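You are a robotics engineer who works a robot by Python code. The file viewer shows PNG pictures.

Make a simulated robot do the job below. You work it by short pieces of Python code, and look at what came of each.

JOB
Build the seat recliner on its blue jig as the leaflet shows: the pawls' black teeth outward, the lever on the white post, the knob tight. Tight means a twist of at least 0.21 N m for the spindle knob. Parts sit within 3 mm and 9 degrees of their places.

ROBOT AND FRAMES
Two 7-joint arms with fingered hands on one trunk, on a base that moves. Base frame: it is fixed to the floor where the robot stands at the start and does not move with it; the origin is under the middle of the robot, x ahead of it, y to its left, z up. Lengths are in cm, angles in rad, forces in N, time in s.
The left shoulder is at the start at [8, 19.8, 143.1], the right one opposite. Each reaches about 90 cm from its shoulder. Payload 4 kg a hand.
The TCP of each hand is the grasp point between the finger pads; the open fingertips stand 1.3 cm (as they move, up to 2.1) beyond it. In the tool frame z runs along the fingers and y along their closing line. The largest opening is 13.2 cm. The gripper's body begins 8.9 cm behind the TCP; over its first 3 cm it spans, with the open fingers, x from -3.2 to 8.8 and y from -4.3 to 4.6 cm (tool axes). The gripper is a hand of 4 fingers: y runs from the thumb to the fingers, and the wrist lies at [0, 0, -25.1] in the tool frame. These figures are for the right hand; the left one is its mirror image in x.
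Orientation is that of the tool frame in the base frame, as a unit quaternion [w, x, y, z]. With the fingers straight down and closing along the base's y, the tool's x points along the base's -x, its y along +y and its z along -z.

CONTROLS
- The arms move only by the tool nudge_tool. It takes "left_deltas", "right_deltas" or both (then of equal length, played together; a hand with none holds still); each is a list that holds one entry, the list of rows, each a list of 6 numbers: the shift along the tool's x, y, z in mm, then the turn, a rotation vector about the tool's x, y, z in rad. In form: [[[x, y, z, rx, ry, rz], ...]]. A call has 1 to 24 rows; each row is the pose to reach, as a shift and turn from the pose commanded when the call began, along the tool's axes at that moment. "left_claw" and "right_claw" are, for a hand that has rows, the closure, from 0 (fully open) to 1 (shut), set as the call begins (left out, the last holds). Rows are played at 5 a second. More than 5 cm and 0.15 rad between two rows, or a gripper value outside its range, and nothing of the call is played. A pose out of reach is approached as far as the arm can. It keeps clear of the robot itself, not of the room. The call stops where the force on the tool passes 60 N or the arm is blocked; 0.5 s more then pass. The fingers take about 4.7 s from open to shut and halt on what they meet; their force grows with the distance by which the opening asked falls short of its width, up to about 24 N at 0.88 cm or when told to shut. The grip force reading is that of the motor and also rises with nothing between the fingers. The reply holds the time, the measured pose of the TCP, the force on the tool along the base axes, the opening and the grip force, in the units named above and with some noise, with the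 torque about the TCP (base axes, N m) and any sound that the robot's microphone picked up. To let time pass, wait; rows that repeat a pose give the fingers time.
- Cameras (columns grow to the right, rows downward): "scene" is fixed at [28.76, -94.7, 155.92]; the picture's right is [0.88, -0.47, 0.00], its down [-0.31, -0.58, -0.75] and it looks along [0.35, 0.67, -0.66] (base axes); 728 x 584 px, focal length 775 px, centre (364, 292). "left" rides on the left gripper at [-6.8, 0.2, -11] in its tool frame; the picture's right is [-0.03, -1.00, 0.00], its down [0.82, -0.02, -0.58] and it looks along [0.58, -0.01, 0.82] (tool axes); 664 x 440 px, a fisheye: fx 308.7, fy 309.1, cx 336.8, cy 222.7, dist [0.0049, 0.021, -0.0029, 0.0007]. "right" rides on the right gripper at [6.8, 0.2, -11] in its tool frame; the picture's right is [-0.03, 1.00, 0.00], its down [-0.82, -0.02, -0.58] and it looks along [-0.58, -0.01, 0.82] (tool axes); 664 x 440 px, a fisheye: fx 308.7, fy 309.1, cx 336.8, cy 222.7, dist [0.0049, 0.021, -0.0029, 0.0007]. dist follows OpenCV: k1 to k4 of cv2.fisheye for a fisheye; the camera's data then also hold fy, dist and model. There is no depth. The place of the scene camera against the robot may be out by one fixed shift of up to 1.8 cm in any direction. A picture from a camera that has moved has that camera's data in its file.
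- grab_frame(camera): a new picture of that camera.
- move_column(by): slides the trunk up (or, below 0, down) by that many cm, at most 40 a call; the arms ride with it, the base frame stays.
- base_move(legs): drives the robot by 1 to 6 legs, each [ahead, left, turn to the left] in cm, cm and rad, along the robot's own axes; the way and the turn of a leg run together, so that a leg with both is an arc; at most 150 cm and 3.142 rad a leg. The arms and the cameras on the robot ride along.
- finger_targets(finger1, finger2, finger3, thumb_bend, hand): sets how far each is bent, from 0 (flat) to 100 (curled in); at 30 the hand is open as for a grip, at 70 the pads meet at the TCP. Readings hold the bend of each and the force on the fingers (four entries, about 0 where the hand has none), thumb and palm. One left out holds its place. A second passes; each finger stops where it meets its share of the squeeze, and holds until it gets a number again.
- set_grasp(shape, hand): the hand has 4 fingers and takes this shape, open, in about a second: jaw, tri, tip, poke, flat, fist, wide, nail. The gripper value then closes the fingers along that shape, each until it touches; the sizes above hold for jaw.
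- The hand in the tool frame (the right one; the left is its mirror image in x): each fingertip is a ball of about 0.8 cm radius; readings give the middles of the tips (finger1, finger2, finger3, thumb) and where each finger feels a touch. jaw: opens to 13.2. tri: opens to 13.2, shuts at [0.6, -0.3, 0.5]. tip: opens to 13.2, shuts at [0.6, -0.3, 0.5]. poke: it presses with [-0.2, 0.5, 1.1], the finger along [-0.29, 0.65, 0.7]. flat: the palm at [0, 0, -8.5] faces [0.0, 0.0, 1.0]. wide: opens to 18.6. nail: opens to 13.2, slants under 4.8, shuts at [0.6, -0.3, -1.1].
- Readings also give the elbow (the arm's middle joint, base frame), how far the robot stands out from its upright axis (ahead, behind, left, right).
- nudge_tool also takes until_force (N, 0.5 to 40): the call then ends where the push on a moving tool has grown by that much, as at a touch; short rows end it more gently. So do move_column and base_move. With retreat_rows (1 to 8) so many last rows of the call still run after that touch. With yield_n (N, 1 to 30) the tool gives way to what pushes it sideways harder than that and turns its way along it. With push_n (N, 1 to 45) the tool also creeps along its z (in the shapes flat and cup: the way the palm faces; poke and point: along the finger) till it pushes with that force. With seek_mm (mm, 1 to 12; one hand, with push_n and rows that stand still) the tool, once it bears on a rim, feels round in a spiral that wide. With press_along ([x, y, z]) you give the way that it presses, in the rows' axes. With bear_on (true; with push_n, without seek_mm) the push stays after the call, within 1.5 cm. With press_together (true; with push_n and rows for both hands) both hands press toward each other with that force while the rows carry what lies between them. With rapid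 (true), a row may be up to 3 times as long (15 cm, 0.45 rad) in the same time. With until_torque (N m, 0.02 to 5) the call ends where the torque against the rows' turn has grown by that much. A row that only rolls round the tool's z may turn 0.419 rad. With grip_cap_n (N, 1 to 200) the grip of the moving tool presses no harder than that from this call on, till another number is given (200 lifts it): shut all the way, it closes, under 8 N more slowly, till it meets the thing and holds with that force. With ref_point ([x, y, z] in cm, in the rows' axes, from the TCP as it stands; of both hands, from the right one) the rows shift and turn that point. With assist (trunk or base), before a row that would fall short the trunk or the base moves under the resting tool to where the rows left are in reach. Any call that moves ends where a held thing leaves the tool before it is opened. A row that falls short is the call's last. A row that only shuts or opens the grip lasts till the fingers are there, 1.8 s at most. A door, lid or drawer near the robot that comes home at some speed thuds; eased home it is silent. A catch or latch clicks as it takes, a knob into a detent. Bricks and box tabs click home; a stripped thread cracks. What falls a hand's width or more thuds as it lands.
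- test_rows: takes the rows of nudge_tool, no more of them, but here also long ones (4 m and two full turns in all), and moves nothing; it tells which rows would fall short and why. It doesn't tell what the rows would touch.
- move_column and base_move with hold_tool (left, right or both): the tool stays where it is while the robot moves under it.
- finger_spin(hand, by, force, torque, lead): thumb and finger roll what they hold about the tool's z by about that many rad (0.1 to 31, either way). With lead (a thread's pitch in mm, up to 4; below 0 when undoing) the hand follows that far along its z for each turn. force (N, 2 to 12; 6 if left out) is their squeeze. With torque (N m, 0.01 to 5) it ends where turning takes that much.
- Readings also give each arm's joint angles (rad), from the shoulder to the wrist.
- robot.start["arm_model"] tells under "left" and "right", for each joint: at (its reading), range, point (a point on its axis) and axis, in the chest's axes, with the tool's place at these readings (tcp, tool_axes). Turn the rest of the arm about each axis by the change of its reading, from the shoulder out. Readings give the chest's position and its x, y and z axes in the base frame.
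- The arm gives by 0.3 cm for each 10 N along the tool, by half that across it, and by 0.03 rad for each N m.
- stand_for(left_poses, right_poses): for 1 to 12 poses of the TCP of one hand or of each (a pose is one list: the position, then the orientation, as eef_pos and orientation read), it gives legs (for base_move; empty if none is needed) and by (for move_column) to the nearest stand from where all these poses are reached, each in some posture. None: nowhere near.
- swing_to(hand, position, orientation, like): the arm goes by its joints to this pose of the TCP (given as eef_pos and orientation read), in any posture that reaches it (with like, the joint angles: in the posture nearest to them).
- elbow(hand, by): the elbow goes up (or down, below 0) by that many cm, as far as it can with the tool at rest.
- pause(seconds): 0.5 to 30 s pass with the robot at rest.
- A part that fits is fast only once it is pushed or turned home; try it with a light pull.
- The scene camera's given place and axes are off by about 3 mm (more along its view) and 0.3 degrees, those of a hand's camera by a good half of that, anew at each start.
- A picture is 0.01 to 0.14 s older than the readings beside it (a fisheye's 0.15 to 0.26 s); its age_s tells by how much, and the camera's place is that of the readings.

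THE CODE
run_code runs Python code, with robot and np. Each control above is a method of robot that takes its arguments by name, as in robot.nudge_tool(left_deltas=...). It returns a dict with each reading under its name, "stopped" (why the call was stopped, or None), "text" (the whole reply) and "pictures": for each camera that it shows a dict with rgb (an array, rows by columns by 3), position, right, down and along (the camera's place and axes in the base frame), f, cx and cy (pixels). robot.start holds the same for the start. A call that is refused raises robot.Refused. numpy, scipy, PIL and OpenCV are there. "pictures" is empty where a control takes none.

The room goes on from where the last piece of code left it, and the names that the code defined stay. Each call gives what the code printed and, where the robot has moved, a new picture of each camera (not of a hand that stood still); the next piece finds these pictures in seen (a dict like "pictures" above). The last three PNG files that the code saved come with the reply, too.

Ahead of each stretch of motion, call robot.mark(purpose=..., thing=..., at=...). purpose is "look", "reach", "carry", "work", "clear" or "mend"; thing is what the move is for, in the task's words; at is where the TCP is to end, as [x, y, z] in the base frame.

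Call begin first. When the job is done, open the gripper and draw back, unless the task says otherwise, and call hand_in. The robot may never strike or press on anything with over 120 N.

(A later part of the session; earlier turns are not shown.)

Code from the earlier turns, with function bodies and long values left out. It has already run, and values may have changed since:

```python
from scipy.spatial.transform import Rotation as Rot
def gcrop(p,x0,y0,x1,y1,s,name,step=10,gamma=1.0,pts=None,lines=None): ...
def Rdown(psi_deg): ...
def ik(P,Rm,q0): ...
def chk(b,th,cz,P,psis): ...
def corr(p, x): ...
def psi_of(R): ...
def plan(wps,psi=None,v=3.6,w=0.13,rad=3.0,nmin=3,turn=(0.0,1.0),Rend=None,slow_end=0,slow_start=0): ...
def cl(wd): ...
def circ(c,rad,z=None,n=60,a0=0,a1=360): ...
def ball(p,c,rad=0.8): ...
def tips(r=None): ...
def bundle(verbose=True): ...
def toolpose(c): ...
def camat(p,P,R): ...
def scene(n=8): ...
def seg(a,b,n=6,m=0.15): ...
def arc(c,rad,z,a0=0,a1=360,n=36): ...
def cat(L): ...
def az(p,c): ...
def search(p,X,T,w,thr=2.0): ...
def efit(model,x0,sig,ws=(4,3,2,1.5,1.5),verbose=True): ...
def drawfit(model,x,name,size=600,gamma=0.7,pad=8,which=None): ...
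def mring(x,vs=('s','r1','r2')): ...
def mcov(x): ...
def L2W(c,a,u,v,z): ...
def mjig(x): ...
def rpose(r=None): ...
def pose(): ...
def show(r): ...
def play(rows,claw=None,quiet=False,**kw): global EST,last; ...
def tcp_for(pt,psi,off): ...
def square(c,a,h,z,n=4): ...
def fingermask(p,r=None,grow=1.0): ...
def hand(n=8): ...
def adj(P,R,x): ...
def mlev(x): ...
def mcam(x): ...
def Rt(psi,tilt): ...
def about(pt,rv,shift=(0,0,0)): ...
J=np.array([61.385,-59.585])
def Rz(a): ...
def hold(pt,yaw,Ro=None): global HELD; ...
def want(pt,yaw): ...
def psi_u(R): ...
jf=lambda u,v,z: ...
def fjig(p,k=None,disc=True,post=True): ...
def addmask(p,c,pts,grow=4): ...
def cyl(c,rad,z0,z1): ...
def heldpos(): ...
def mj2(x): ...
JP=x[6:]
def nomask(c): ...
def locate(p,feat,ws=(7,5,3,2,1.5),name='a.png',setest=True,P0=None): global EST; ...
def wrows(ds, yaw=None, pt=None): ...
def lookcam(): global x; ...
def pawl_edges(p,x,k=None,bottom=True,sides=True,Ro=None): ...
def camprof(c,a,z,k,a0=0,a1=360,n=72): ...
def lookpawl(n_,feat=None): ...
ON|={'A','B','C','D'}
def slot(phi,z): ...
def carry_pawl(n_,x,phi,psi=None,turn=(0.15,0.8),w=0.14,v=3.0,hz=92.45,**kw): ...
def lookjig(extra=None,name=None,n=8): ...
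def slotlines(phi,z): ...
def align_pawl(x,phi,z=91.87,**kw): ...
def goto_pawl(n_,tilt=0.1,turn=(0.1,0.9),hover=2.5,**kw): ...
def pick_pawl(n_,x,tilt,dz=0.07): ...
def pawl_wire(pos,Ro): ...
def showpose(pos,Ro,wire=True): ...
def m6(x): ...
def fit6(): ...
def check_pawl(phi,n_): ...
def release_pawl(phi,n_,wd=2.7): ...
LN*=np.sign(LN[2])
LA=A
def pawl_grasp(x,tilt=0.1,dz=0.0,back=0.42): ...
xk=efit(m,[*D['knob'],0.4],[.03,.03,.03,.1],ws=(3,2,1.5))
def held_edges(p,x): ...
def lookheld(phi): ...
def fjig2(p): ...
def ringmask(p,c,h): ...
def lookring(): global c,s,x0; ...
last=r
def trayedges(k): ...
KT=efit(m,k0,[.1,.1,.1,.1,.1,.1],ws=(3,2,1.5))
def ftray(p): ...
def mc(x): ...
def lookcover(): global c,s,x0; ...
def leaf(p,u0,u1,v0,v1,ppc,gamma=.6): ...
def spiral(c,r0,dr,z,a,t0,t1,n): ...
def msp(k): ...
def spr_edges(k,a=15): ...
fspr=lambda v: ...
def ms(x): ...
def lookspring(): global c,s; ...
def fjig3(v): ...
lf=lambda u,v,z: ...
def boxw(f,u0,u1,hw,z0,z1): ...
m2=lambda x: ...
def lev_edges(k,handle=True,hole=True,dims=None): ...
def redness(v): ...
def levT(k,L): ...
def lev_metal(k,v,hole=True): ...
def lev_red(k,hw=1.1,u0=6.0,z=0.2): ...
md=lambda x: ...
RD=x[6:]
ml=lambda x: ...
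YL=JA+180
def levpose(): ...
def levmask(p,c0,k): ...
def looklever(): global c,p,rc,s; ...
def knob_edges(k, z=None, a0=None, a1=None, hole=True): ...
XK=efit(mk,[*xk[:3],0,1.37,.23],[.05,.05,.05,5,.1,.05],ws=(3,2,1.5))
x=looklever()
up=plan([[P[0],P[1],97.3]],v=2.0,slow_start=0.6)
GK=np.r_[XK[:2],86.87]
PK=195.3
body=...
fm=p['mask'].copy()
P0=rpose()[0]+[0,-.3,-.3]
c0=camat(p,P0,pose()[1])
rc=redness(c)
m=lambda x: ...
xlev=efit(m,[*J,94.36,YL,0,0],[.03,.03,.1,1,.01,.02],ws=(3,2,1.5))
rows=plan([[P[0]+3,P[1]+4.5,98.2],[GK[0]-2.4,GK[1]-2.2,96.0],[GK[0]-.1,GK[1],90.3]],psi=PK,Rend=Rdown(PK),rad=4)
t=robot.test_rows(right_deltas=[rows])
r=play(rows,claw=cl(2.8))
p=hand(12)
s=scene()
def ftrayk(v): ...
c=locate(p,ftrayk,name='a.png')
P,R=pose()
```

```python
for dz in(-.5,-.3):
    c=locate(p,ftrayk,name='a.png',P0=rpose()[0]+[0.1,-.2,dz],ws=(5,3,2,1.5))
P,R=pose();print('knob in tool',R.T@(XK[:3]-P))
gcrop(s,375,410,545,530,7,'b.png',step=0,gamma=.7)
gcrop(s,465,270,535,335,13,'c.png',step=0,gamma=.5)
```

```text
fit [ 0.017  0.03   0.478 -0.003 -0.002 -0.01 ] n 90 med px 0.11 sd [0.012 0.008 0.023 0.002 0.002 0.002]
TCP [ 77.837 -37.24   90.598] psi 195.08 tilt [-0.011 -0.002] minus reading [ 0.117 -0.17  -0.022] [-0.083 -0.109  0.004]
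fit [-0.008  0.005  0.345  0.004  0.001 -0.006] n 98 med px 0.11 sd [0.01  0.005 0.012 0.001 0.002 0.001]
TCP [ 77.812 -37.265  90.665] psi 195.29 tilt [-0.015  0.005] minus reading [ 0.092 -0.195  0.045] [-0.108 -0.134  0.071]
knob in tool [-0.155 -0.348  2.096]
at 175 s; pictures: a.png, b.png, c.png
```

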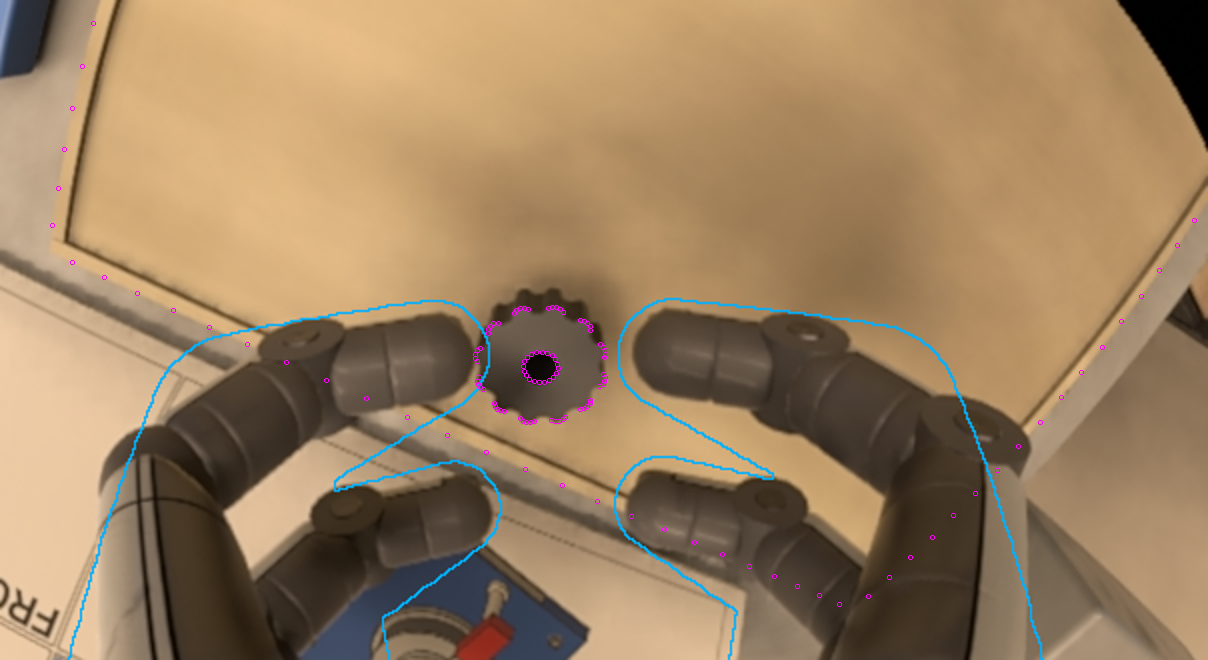

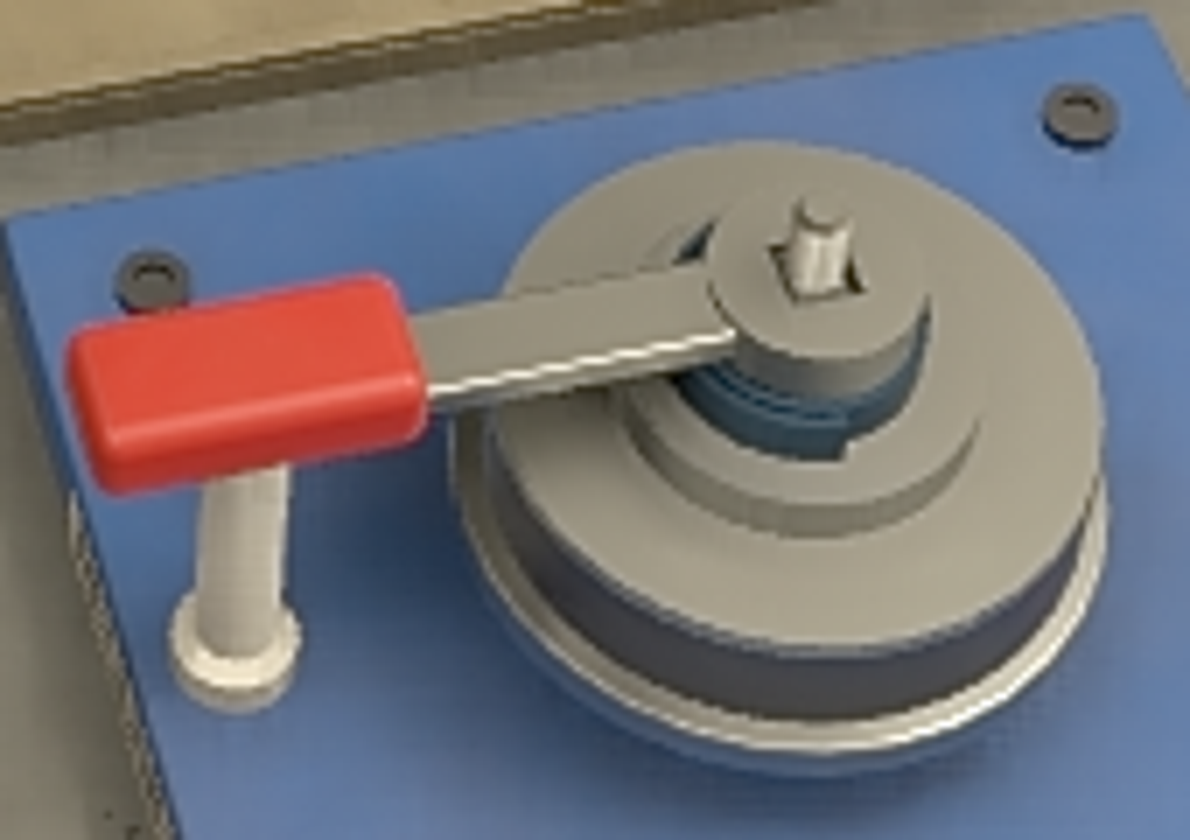

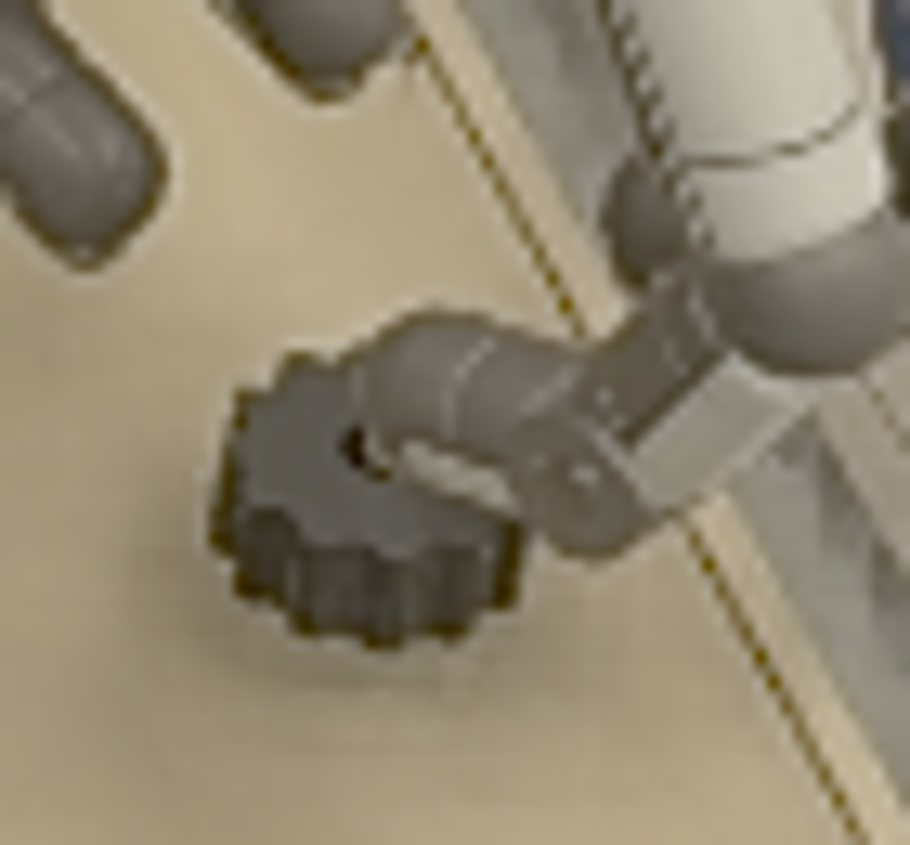

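```python
GK[2]=86.97
P,R=pose()
Rm=(Rot.from_matrix(R)*Rot.from_rotvec(0.7*Rot.from_matrix(R.T@Rdown(PK)).as_rotvec())).as_matrix()
G=GK.copy();G[:2]=P[:2]+(GK[:2]-P[:2])*.85
rows=plan([[G[0],G[1],89.3],G],psi=psi_of(Rm),Rend=Rm,v=0.7,rad=.6);rows.append(rows[-1])
r=play(rows,until_force=4)
p=hand(12);s=scene()
c=locate(p,ftrayk,name='a.png',ws=(5,3,2,1.5))
P,R=pose();print('knob in tool',R.T@(XK[:3]-P))
```

```text
9 rows; asked [ 0.179 -0.242 -3.695] read [ 0.36 -0.14 -3.48] EST [ 77.991 -37.508  86.97 ]
t 178.3 stopped None {'eef_pos': [78.08, -37.21, 87.14], 'orientation': [0.001, -0.135, 0.991, 0.001], 'force': [-0.3, -0.6, 0.2], 'moment': [0.02, -0.01, 0.0], 'width': 2.78, 'gripper_force': 0.1, 'bend': [67.0, 67.0, 67.0, 51.0], 'finger forces': [0.0, 0.0, 0.0, 0.0, 0.1, 0.0], 'fingertips': [[1.76, 2.17, -1.08], [-1.77, 2.24, -1.06], [-1.78, -2.26, -1.09], [1.86, -2.19, -1.08]], 'joint angles': [0.445, 0.438, 0.188, 0.927, 2.543, 1.878, 0.599], "right joints allow a turn about the tool's z of": [2.269, -3.665]}
fit [-0.039 -0.128 -0.068  0.012  0.006  0.012] n 93 med px 0.42 sd [0.007 0.004 0.009 0.001 0.002 0.001]
TCP [ 77.952 -37.636  86.902] psi 196.17 tilt [-0.005  0.012] minus reading [-0.128 -0.426 -0.238] [-0.004 -0.158 -0.117]
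knob in tool [-0.09   0.084 -1.661]
at 178 s; pictures: scene, right, a.png
```

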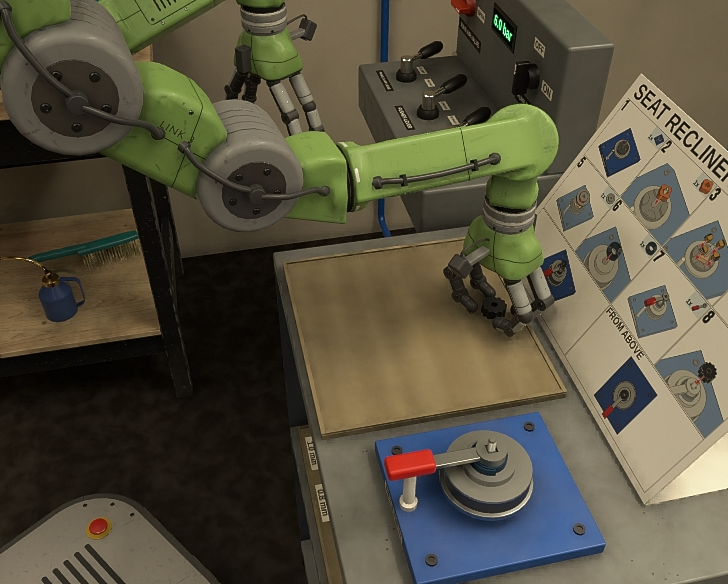

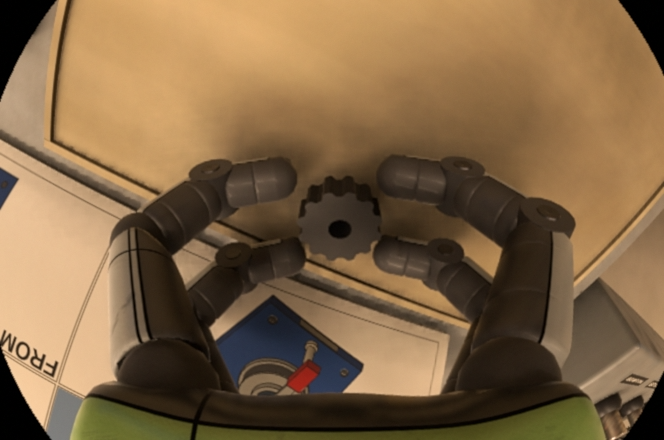

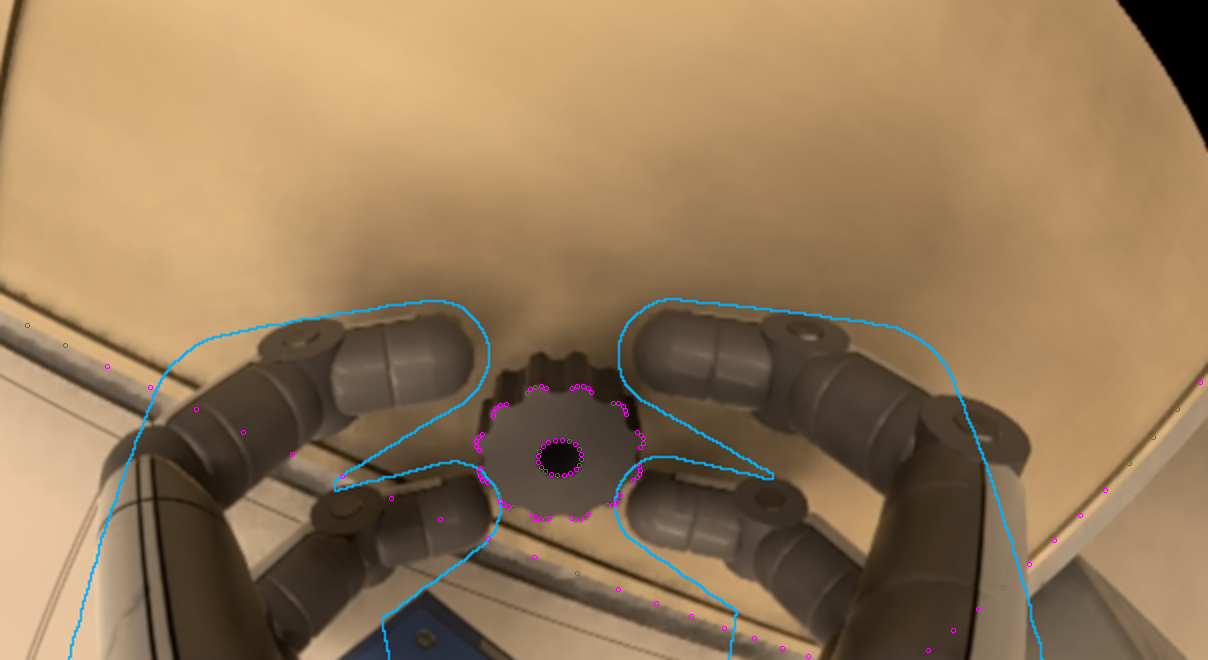

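```python
def fknob(v): return cat([knob_edges(XK),knob_edges(XK,87.294,az(v,XK)-50,az(v,XK)+50,False)])
c=locate(p,fknob,name=None,ws=(3,2,1.5))
c=locate(p,lambda v:cat([fknob(v),trayedges(KT)]),name='a.png',ws=(4,3,2,1.5),P0=pose()[0]+[0,0,.05])
P,R=pose();kt=R.T@(XK[:3]-P);print('knob in tool',kt)
assert np.abs(kt[:2]).max()<.2 and -1.8<kt[2]<-1.4
r=play([[0]*6],claw=1,grip_cap_n=8)
def knobT(k,v,bottom=True):
    # k: x,y,ztop,phase,rx,ry
    k0=[0,0,0,k[3],XK[4],XK[5]];L=[knob_edges(k0)]
    if bottom: L.append(knob_edges(k0,-1.27,KAZ-50,KAZ+50,False) )
    X,T=cat(L);Rm=Rot.from_rotvec([k[4],k[5],0]).as_matrix();return X@Rm.T+np.array(k[:3]),T@Rm.T
p=hand(12);s=scene();c=camat(p,*pose());KAZ=psi_of(pose()[1])
gcrop(p,260,140,420,300,6,'b.png',step=0,gamma=.55)
```

```text
fit [ 0.146  0.024 -0.214 -0.001 -0.     0.   ] n 85 med px 0.16 sd [0.014 0.008 0.017 0.004 0.003 0.003]
TCP [ 78.097 -37.612  86.688] psi 195.5 tilt [0.001 0.   ] minus reading [ 0.017 -0.402 -0.452] [ 0.141 -0.134 -0.331]
fit [-0.059 -0.017  0.048  0.     0.001  0.003] n 112 med px 0.27 sd [0.006 0.004 0.008 0.001 0.001 0.001]
TCP [ 78.039 -37.629  86.786] psi 195.68 tilt [0.001 0.001] minus reading [-0.041 -0.419 -0.354] [ 0.083 -0.151 -0.234]
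knob in tool [-0.007  0.081 -1.778]
1 rows; asked [0. 0. 0.] read [-0.17 -0.23 -0.29] EST [ 78.039 -37.629  86.786]
t 179.8 stopped None {'left_mean force': [-0.07, 0.19, 0.01], 'eef_pos': [77.91, -37.44, 86.85], 'orientation': [0.001, -0.135, 0.991, 0.001], 'force': [0.4, -0.6, -0.5], 'mean force': [0.01, -0.07, -0.02], 'moment': [-0.01, 0.0, -0.01], 'width': 0.74, 'gripper_force': 5.8, 'bend': [74.0, 74.0, 73.0, 58.0], 'finger forces': [6.1, 3.2, 6.2, 0.0, 2.3, 0.0], 'fingertips': [[1.75, 0.96, -1.11], [-1.79, 1.02, -1.08], [-1.82, -1.11, -1.1], [1.97, -1.21, -1.12]], 'touch': [[1.42, 0.66, -1.04], [-1.33, 0.63, -1.1], [-1.42, -0.8, -1.16], [1.26, -0.89, -1.16]], 'joint angles': [0.445, 0.438, 0.187, 0.925, 2.545, 1.876, 0.6], "right joints allow a turn about the tool's z of": [2.269, -3.665]}
at 180 s; pictures: scene, right, a.png, b.png
```

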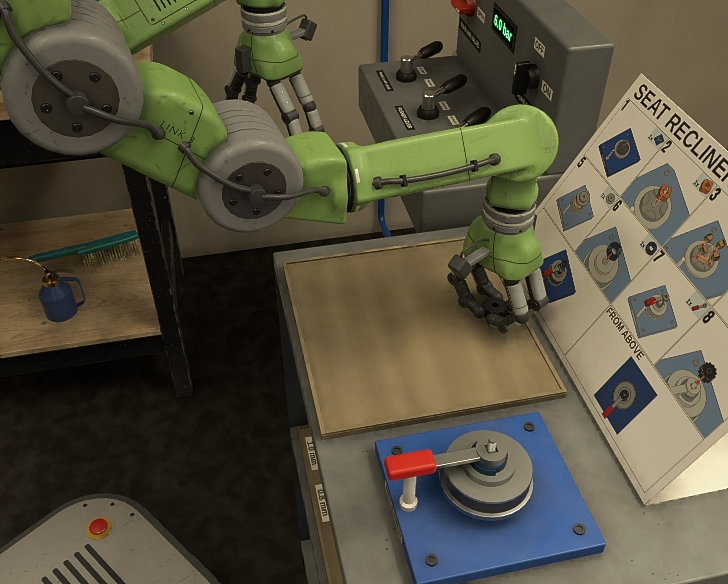

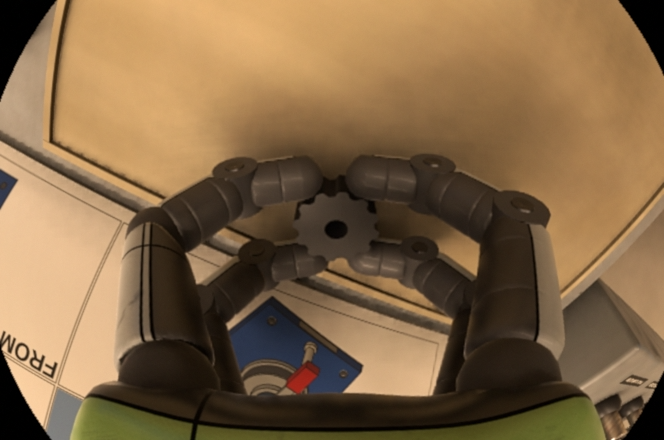

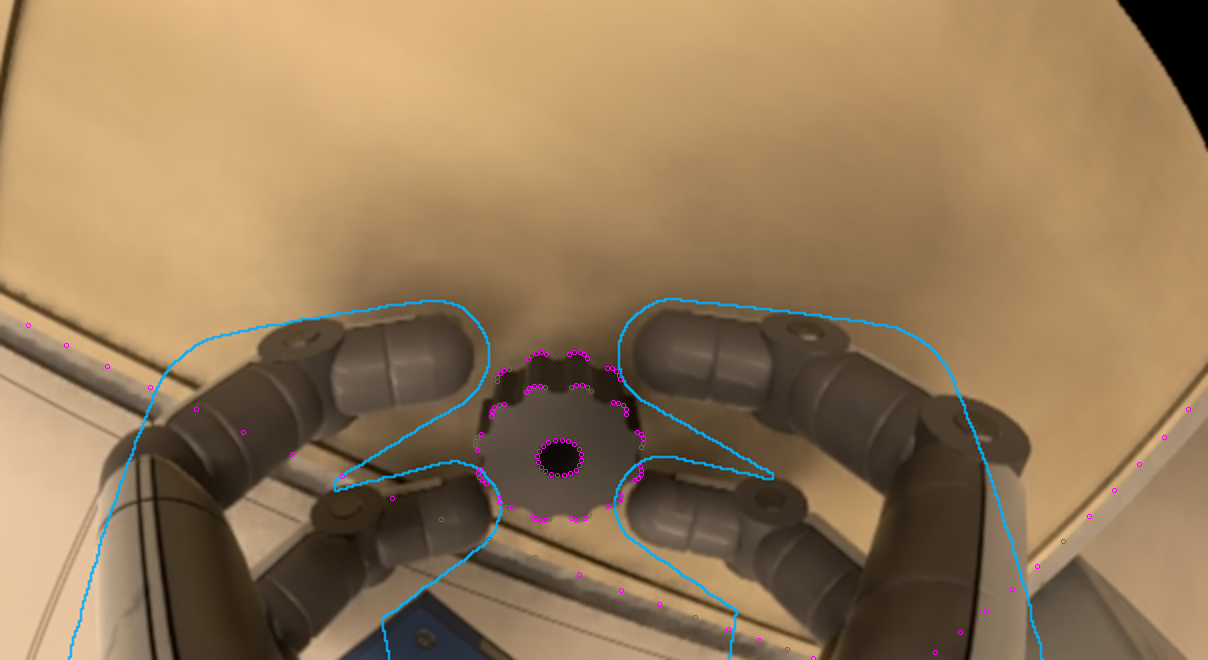

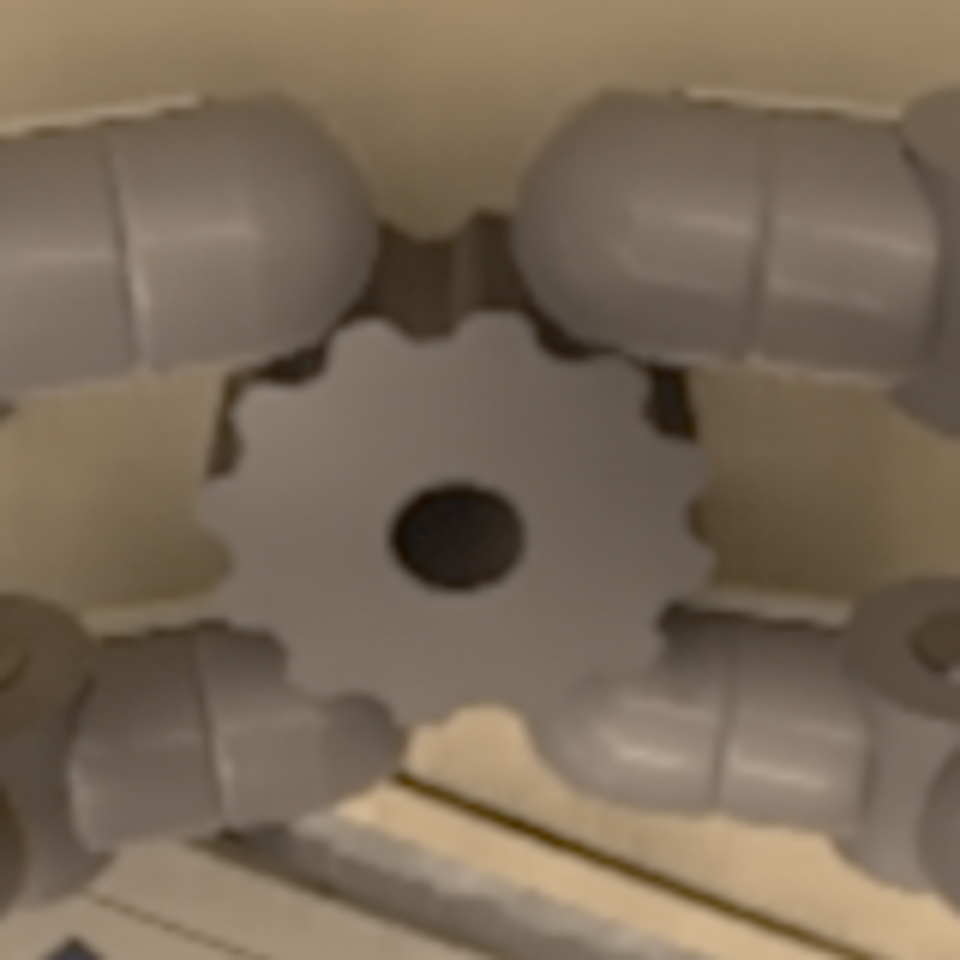

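```python
ON.discard('knob')
def knobfit(c,k,sig=(.1,.1,.05,8,.02,.02),ws=(3,2,1.5)):
    global KAZ
    KAZ=az(c,k)
    a=k[3]
    m=lambda x:[(c,knobT(x,c,bottom=False))]
    return efit(m,k,sig,ws=ws)
def tightmask(p,c):
    P,R=pose();q=dict(c);q.pop('mask',None)
    for t in last['right_fingertips']:
        t=np.array(t);addmask(q,c,np.r_[ball(P+R@t,.55),ball(P+R@(t+[0,np.sign(t[1])*2.5,-.7]),.6)],0)
    return q
x=knobfit(nomask(c),[XK[0]+.03,XK[1]-.14,XK[2],0,0,0],sig=(.1,.1,.01,8,.005,.005))
hold(x[:3],x[3]);print('in tool',HELD[0])
Pt=np.r_[J,96.7]
robot.mark(purpose='carry',thing='knob',at=[*J,95.5])
P,R=pose()
rows=plan([P+[0,0,1.5],P+[-1.0,-.3,4.5]],v=1.2,slow_start=.8,rad=1.0);rows.append(rows[-1])
r=play(rows)
p=hand(12);c=camat(p,*pose());P,R=pose()
x=knobfit(nomask(c),[*heldpos(),x[3],0,0],sig=(.1,.1,.05,8,.03,.03));print('in tool',R.T@(x[:3]-P))
drawfit(lambda x:[(c,knobT(x,c))],x,'b.png',800,pad=25)
```

```text
fit [ 78.057 -37.69   88.583   5.025   0.003  -0.009] n 72 med px 0.33 sd [0.007 0.004 0.009 0.24  0.004 0.004]
in tool [-0.003 -0.063 -1.797]
8 rows; asked [-1.  -0.3  4.5] read [-1.07 -0.15  4.6 ] EST [ 77.039 -37.929  91.286]
t 181.7 stopped None {'eef_pos': [76.84, -37.59, 91.45], 'orientation': [0.001, -0.135, 0.991, 0.001], 'force': [-0.4, -0.1, -0.8], 'moment': [-0.01, 0.03, 0.04], 'width': 0.68, 'gripper_force': 8.0, 'bend': [74.0, 74.0, 74.0, 57.0], 'finger forces': [7.8, 4.2, 7.9, 0.1, 3.3, 0.0], 'fingertips': [[1.84, 0.93, -1.23], [-1.83, 0.87, -1.18], [-1.79, -1.13, -1.21], [1.89, -1.18, -1.22]], 'touch': [[1.37, 0.54, -1.11], [-1.3, 0.68, -1.24], [-1.35, -0.85, -1.23], [1.38, -0.9, -1.14]], 'joint angles': [0.454, 0.332, 0.325, 1.051, 2.424, 2.103, 0.471], "right joints allow a turn about the tool's z of": [2.443, -3.491]}
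fit [ 77.016 -38.057  93.273   7.423   0.012  -0.004] n 78 med px 0.18 sd [0.016 0.005 0.022 0.24  0.007 0.006]
in tool [ 0.057 -0.117 -1.987]
at 182 s; pictures: scene, right, b.png
```

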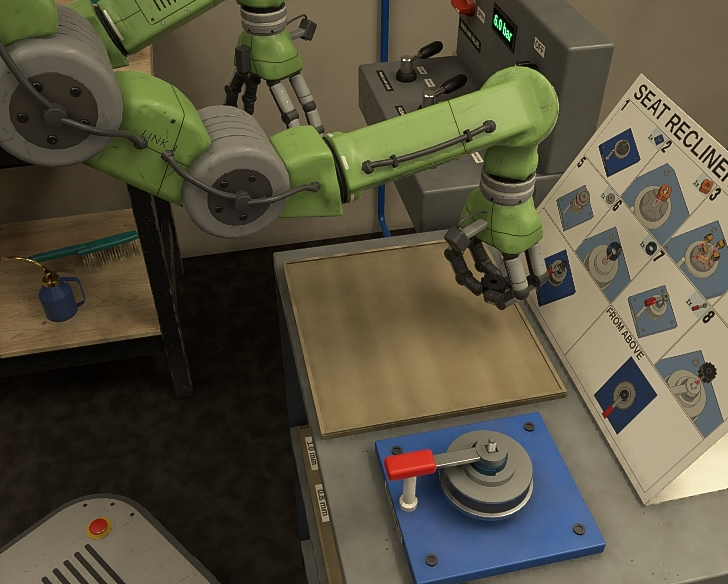

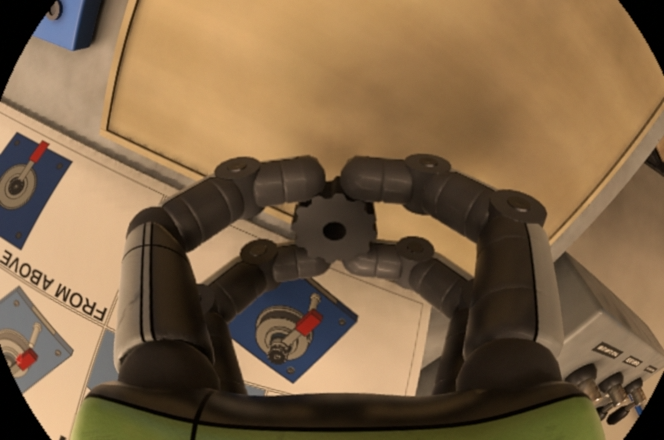

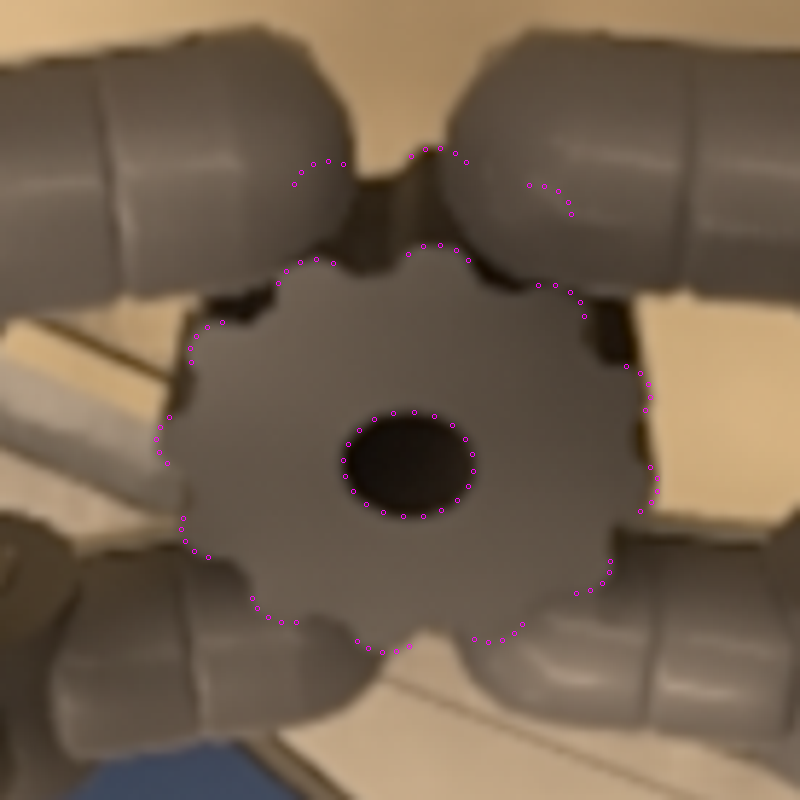

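```python
hold(x[:3]+[.02,0,-.03],x[3]);P,R=pose()
PS=348
Re=Rdown(PS);Pt=np.r_[J,95.74+1.74+1.0]-Re@HELD[0];print(Pt)
rows=plan([P+[-5,-3.0,6.5],Pt+[2.0,3.0,2.0],Pt],psi=PS,Rend=Re,rad=5,v=3.0,w=0.142,turn=(0.03,0.99),slow_end=0.3);
if len(rows)<24: rows.append(rows[-1])
print(len(rows))
t=robot.test_rows(right_deltas=[rows[:24]]);print(t['text'])
for q in rows:
    Rq=R@Rot.from_rotvec(q[3:]).as_matrix();Pq=P+R@np.array(q[:3])/10
    print(Pq,round(psi_of(Rq)),round(((body@Rq.T+Pq-LA)@LN).min(),1))
```

```text
[ 61.323 -59.697  96.523]
24
every row is in reach
right fingertips at the last pose, as now bent (base frame): [[62.7, -60.6, 97.9], [59.2, -59.9, 97.9], [59.6, -57.9, 97.9], [63.2, -58.6, 97.9]]
[ 76.66  -38.156  91.778] 196 5.0
[ 75.633 -38.772  93.112] 200 6.1
[ 74.485 -39.463  94.602] 208 7.2
[ 73.495 -40.188  95.759] 216 8.1
[ 72.595 -41.047  96.607] 224 8.9
[ 71.776 -41.998  97.211] 232 9.6
[ 71.031 -43.009  97.611] 240 10.2
[ 70.354 -44.051  97.853] 248 10.8
[ 69.732 -45.108  97.975] 256 11.4
[ 69.145 -46.165  98.031] 264 11.5
[ 68.564 -47.214  98.08 ] 271 11.6
[ 67.985 -48.263  98.129] 279 11.8
[ 67.4   -49.32   98.178] 287 12.2
[ 66.806 -50.395  98.228] 295 12.7
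[ 66.196 -51.499  98.28 ] 303 13.3
[ 65.561 -52.647  98.33 ] 311 13.4
[ 64.887 -53.857  98.352] 319 13.6
[ 64.152 -55.155  98.305] 327 14.0
[ 63.322 -56.584  98.118] 335 14.6
[ 62.358 -58.143  97.554] 342 15.2
[ 61.692 -59.143  96.892] 347 15.3
[ 61.409 -59.569  96.609] 348 15.2
[ 61.323 -59.697  96.523] 348 15.2
[ 61.323 -59.697  96.523] 348 15.2
at 182 s; pictures: scene
```

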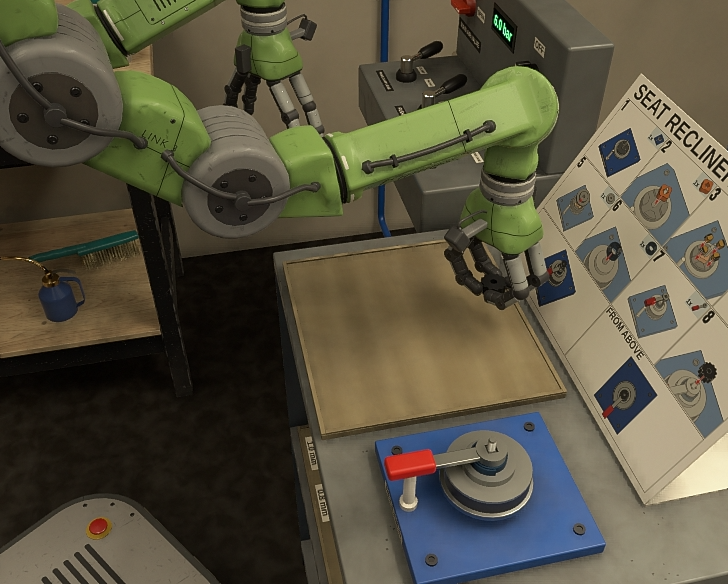

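```python
r=play(rows)
def fjig4(v):
    return cat([fjig(v,disc=False,post=False),arc(J,JP[3],JP[4]-0.1,az(v,J)-55,az(v,J)+55,16)])
def lookknob(P0=None,held=True,k=None,ph=None,name='b.png'):
    global c,s,p
    p=hand(12);s=scene();fm=p['mask'].copy();P0=pose()[0] if P0 is None else P0
    c0=camat(p,P0,toolpose(p)[1]);levmask(p,c0,xlev);addmask(p,c0,cyl(J,3.9,91.5,91.7),0)
    h=heldpos() if held else k;addmask(p,c0,cyl(h,1.65,h[2]-1.7,h[2]),5)
    c=locate(p,fjig4,name='a.png',P0=P0);c=nomask(c);P,R=pose()
    h=heldpos() if held else k[:3]
    if ph is None: ph=psi_of(R@HELD[1])%30
    x=knobfit(c,[*h,ph,0,0],sig=(.1,.1,.03,8,.02,.02))
    print('off',x[:2]-J,'top',round(x[2],3),'bottom',round(x[2]-1.735,3),'phase',round(x[3],1),'exp',round(ph,1),'in tool',R.T@(x[:3]-P),HELD[0])
    tip=arc(J,.31,95.74,n=12)
    drawfit(lambda x:[(c,cat([knobT(x,c,False),tip])),(s,cat([knobT(x,c,False),tip,arc(xlev,1.513,xlev[2],n=24)]))],x,name,650,pad=16,gamma=.6)
    return x
x=lookknob()
```

```text
24 rows; asked [-15.716 -21.769   5.237] read [-15.66 -21.81   5.31] EST [ 61.323 -59.697  96.523]
t 186.6 stopped None {'eef_pos': [61.18, -59.4, 96.76], 'orientation': [0.002, 0.994, -0.105, 0.002], 'force': [-0.5, -0.7, 0.2], 'moment': [-0.01, 0.0, -0.01], 'width': 0.68, 'gripper_force': 8.1, 'bend': [74.0, 74.0, 74.0, 57.0], 'finger forces': [8.0, 4.3, 8.0, 0.0, 3.3, 0.0], 'fingertips': [[1.84, 0.93, -1.23], [-1.83, 0.87, -1.18], [-1.79, -1.13, -1.21], [1.89, -1.18, -1.22]], 'touch': [[1.43, 0.59, -1.26], [-1.28, 0.64, -1.26], [-1.45, -0.8, -1.22], [1.39, -0.85, -1.18]], 'joint angles': [1.023, -0.194, 1.096, 0.88, 2.351, 2.22, -2.826], "right joints allow a turn about the tool's z of": [6.109, -0.175]}
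fit [-0.065  0.145 -0.018 -0.003 -0.001  0.001] n 67 med px 0.11 sd [0.019 0.023 0.015 0.002 0.002 0.001]
TCP [ 61.258 -59.552  96.505] psi 347.9 tilt [ 0.004 -0.008] minus reading [ 0.078 -0.152 -0.255] [-0.071  0.039 -0.287]
fit [ 61.342 -59.43   98.508   9.547  -0.014  -0.004] n 77 med px 0.21 sd [0.014 0.004 0.019 0.242 0.006 0.005]
off [-0.043  0.155] top 98.508 bottom 96.773 phase 9.5 exp 9.6 in tool [ 0.066 -0.124 -2.003] [ 0.037 -0.123 -1.957]
at 187 s; pictures: scene, right, a.png, b.png
```

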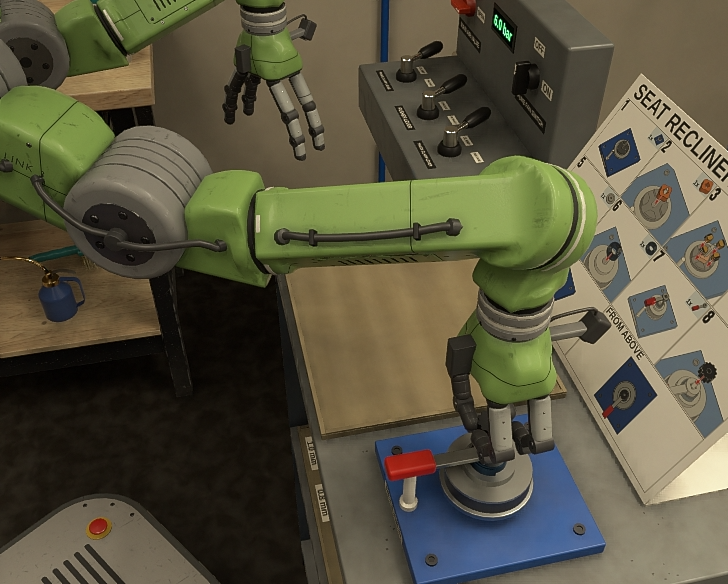

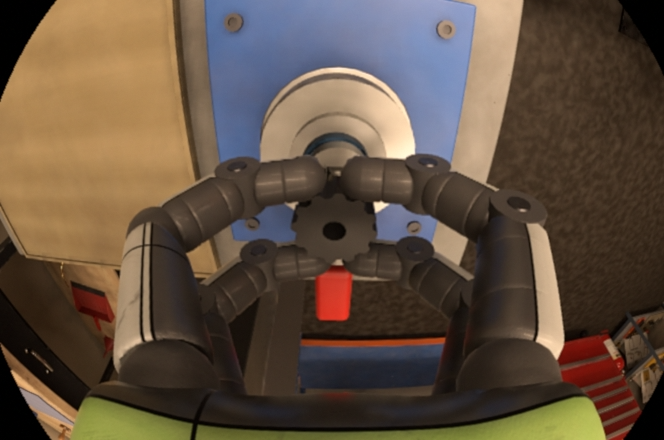

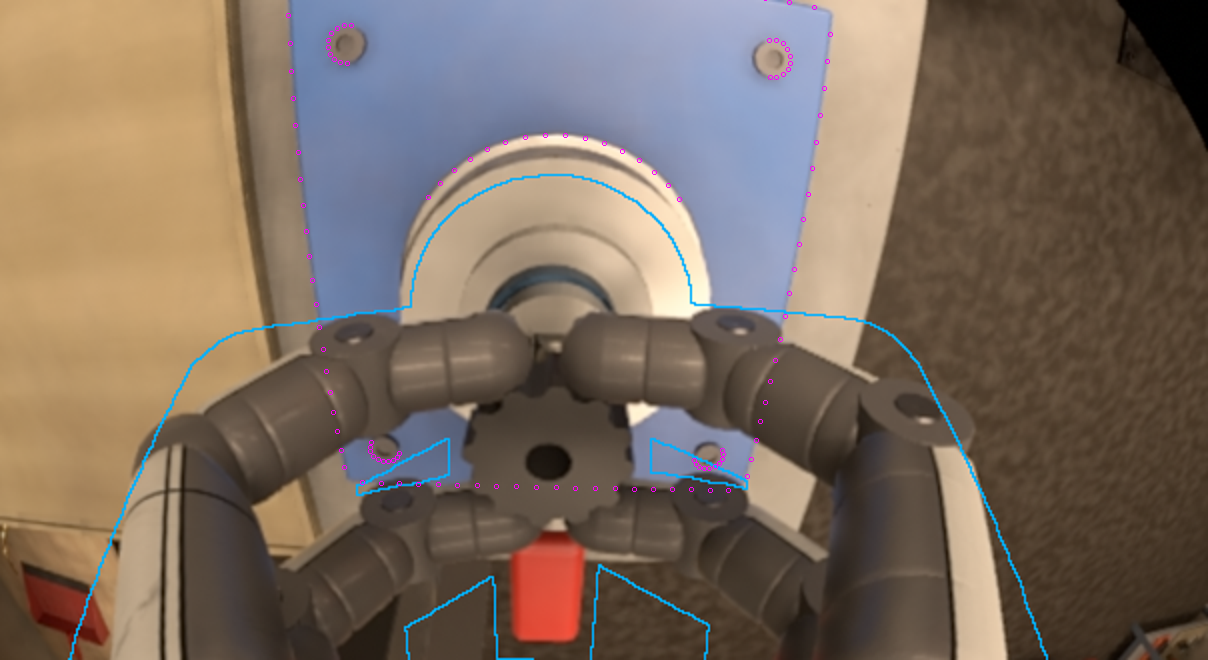

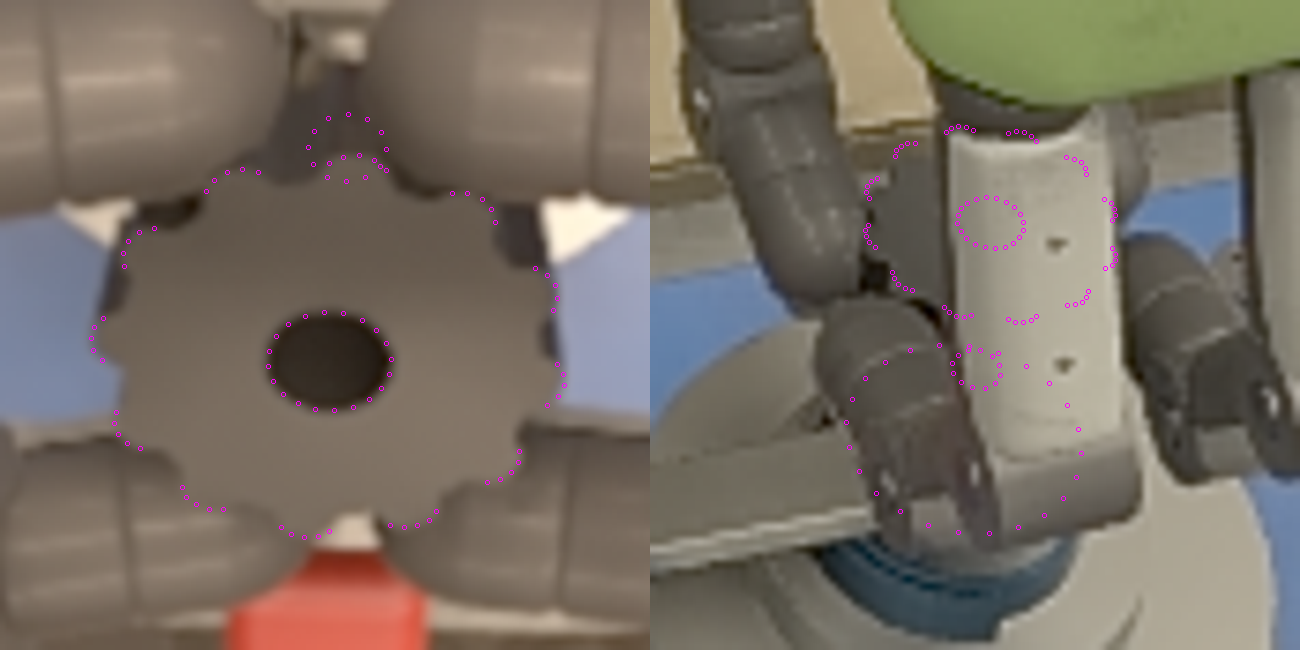

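```python
hold(x[:3],x[3])
d=np.array([.045,-.12,0])
r=play(wrows([d*.6+[0,0,-.25],d+[0,0,-.6],d+[0,0,-.8],d+[0,0,-.8]]))
def fjig4(v):
    a=az(v,J)
    return cat([fjig(v,disc=False,post=False),arc(J,JP[3],JP[4]-0.1,a-55,a+55,16)])
x=lookknob()
a=az(c,J)
print('hub by this view',efit(lambda k:[(c,arc(k,1.513,xlev[2],a-48,a+48,20))],xlev[:2],[.1,.1],ws=(2,1.5))-xlev[:2])
```

```text
4 rows; asked [ 0.045 -0.12  -0.8  ] read [ 0.01 -0.06 -0.87] EST [ 61.303 -59.672  95.705]
t 187.5 stopped None {'eef_pos': [61.19, -59.46, 95.89], 'orientation': [0.002, 0.994, -0.106, 0.001], 'force': [0.7, 0.4, 0.6], 'moment': [0.01, 0.02, -0.01], 'width': 0.68, 'gripper_force': 8.0, 'bend': [74.0, 74.0, 74.0, 57.0], 'finger forces': [7.9, 4.2, 8.0, 0.0, 3.3, 0.0], 'fingertips': [[1.84, 0.93, -1.23], [-1.83, 0.87, -1.18], [-1.79, -1.13, -1.21], [1.89, -1.18, -1.22]], 'touch': [[1.33, 0.56, -1.17], [-1.3, 0.69, -1.27], [-1.41, -0.86, -1.24], [1.41, -0.87, -1.18]], 'joint angles': [1.025, -0.182, 1.068, 0.878, 2.368, 2.192, -2.81], "right joints allow a turn about the tool's z of": [6.109, -0.175]}
fit [-0.038 -0.072  0.005 -0.002  0.002  0.   ] n 64 med px 0.12 sd [0.016 0.022 0.014 0.002 0.002 0.001]
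TCP [ 61.265 -59.744  95.71 ] psi 347.81 tilt [ 0.001 -0.006] minus reading [ 0.075 -0.284 -0.18 ] [-0.008 -0.05  -0.187]
fit [ 61.367 -59.628  97.734   9.409  -0.011  -0.003] n 78 med px 0.22 sd [0.014 0.004 0.019 0.241 0.006 0.005]
off [-0.018 -0.043] top 97.734 bottom 95.999 phase 9.4 exp 9.5 in tool [ 0.08  -0.123 -2.024] [ 0.066 -0.124 -2.003]
fit [ 61.415 -59.584] n 13 med px 0.13 sd [0.008 0.023]
hub by this view [0.048 0.005]
at 188 s; pictures: scene, right, a.png, b.png
```

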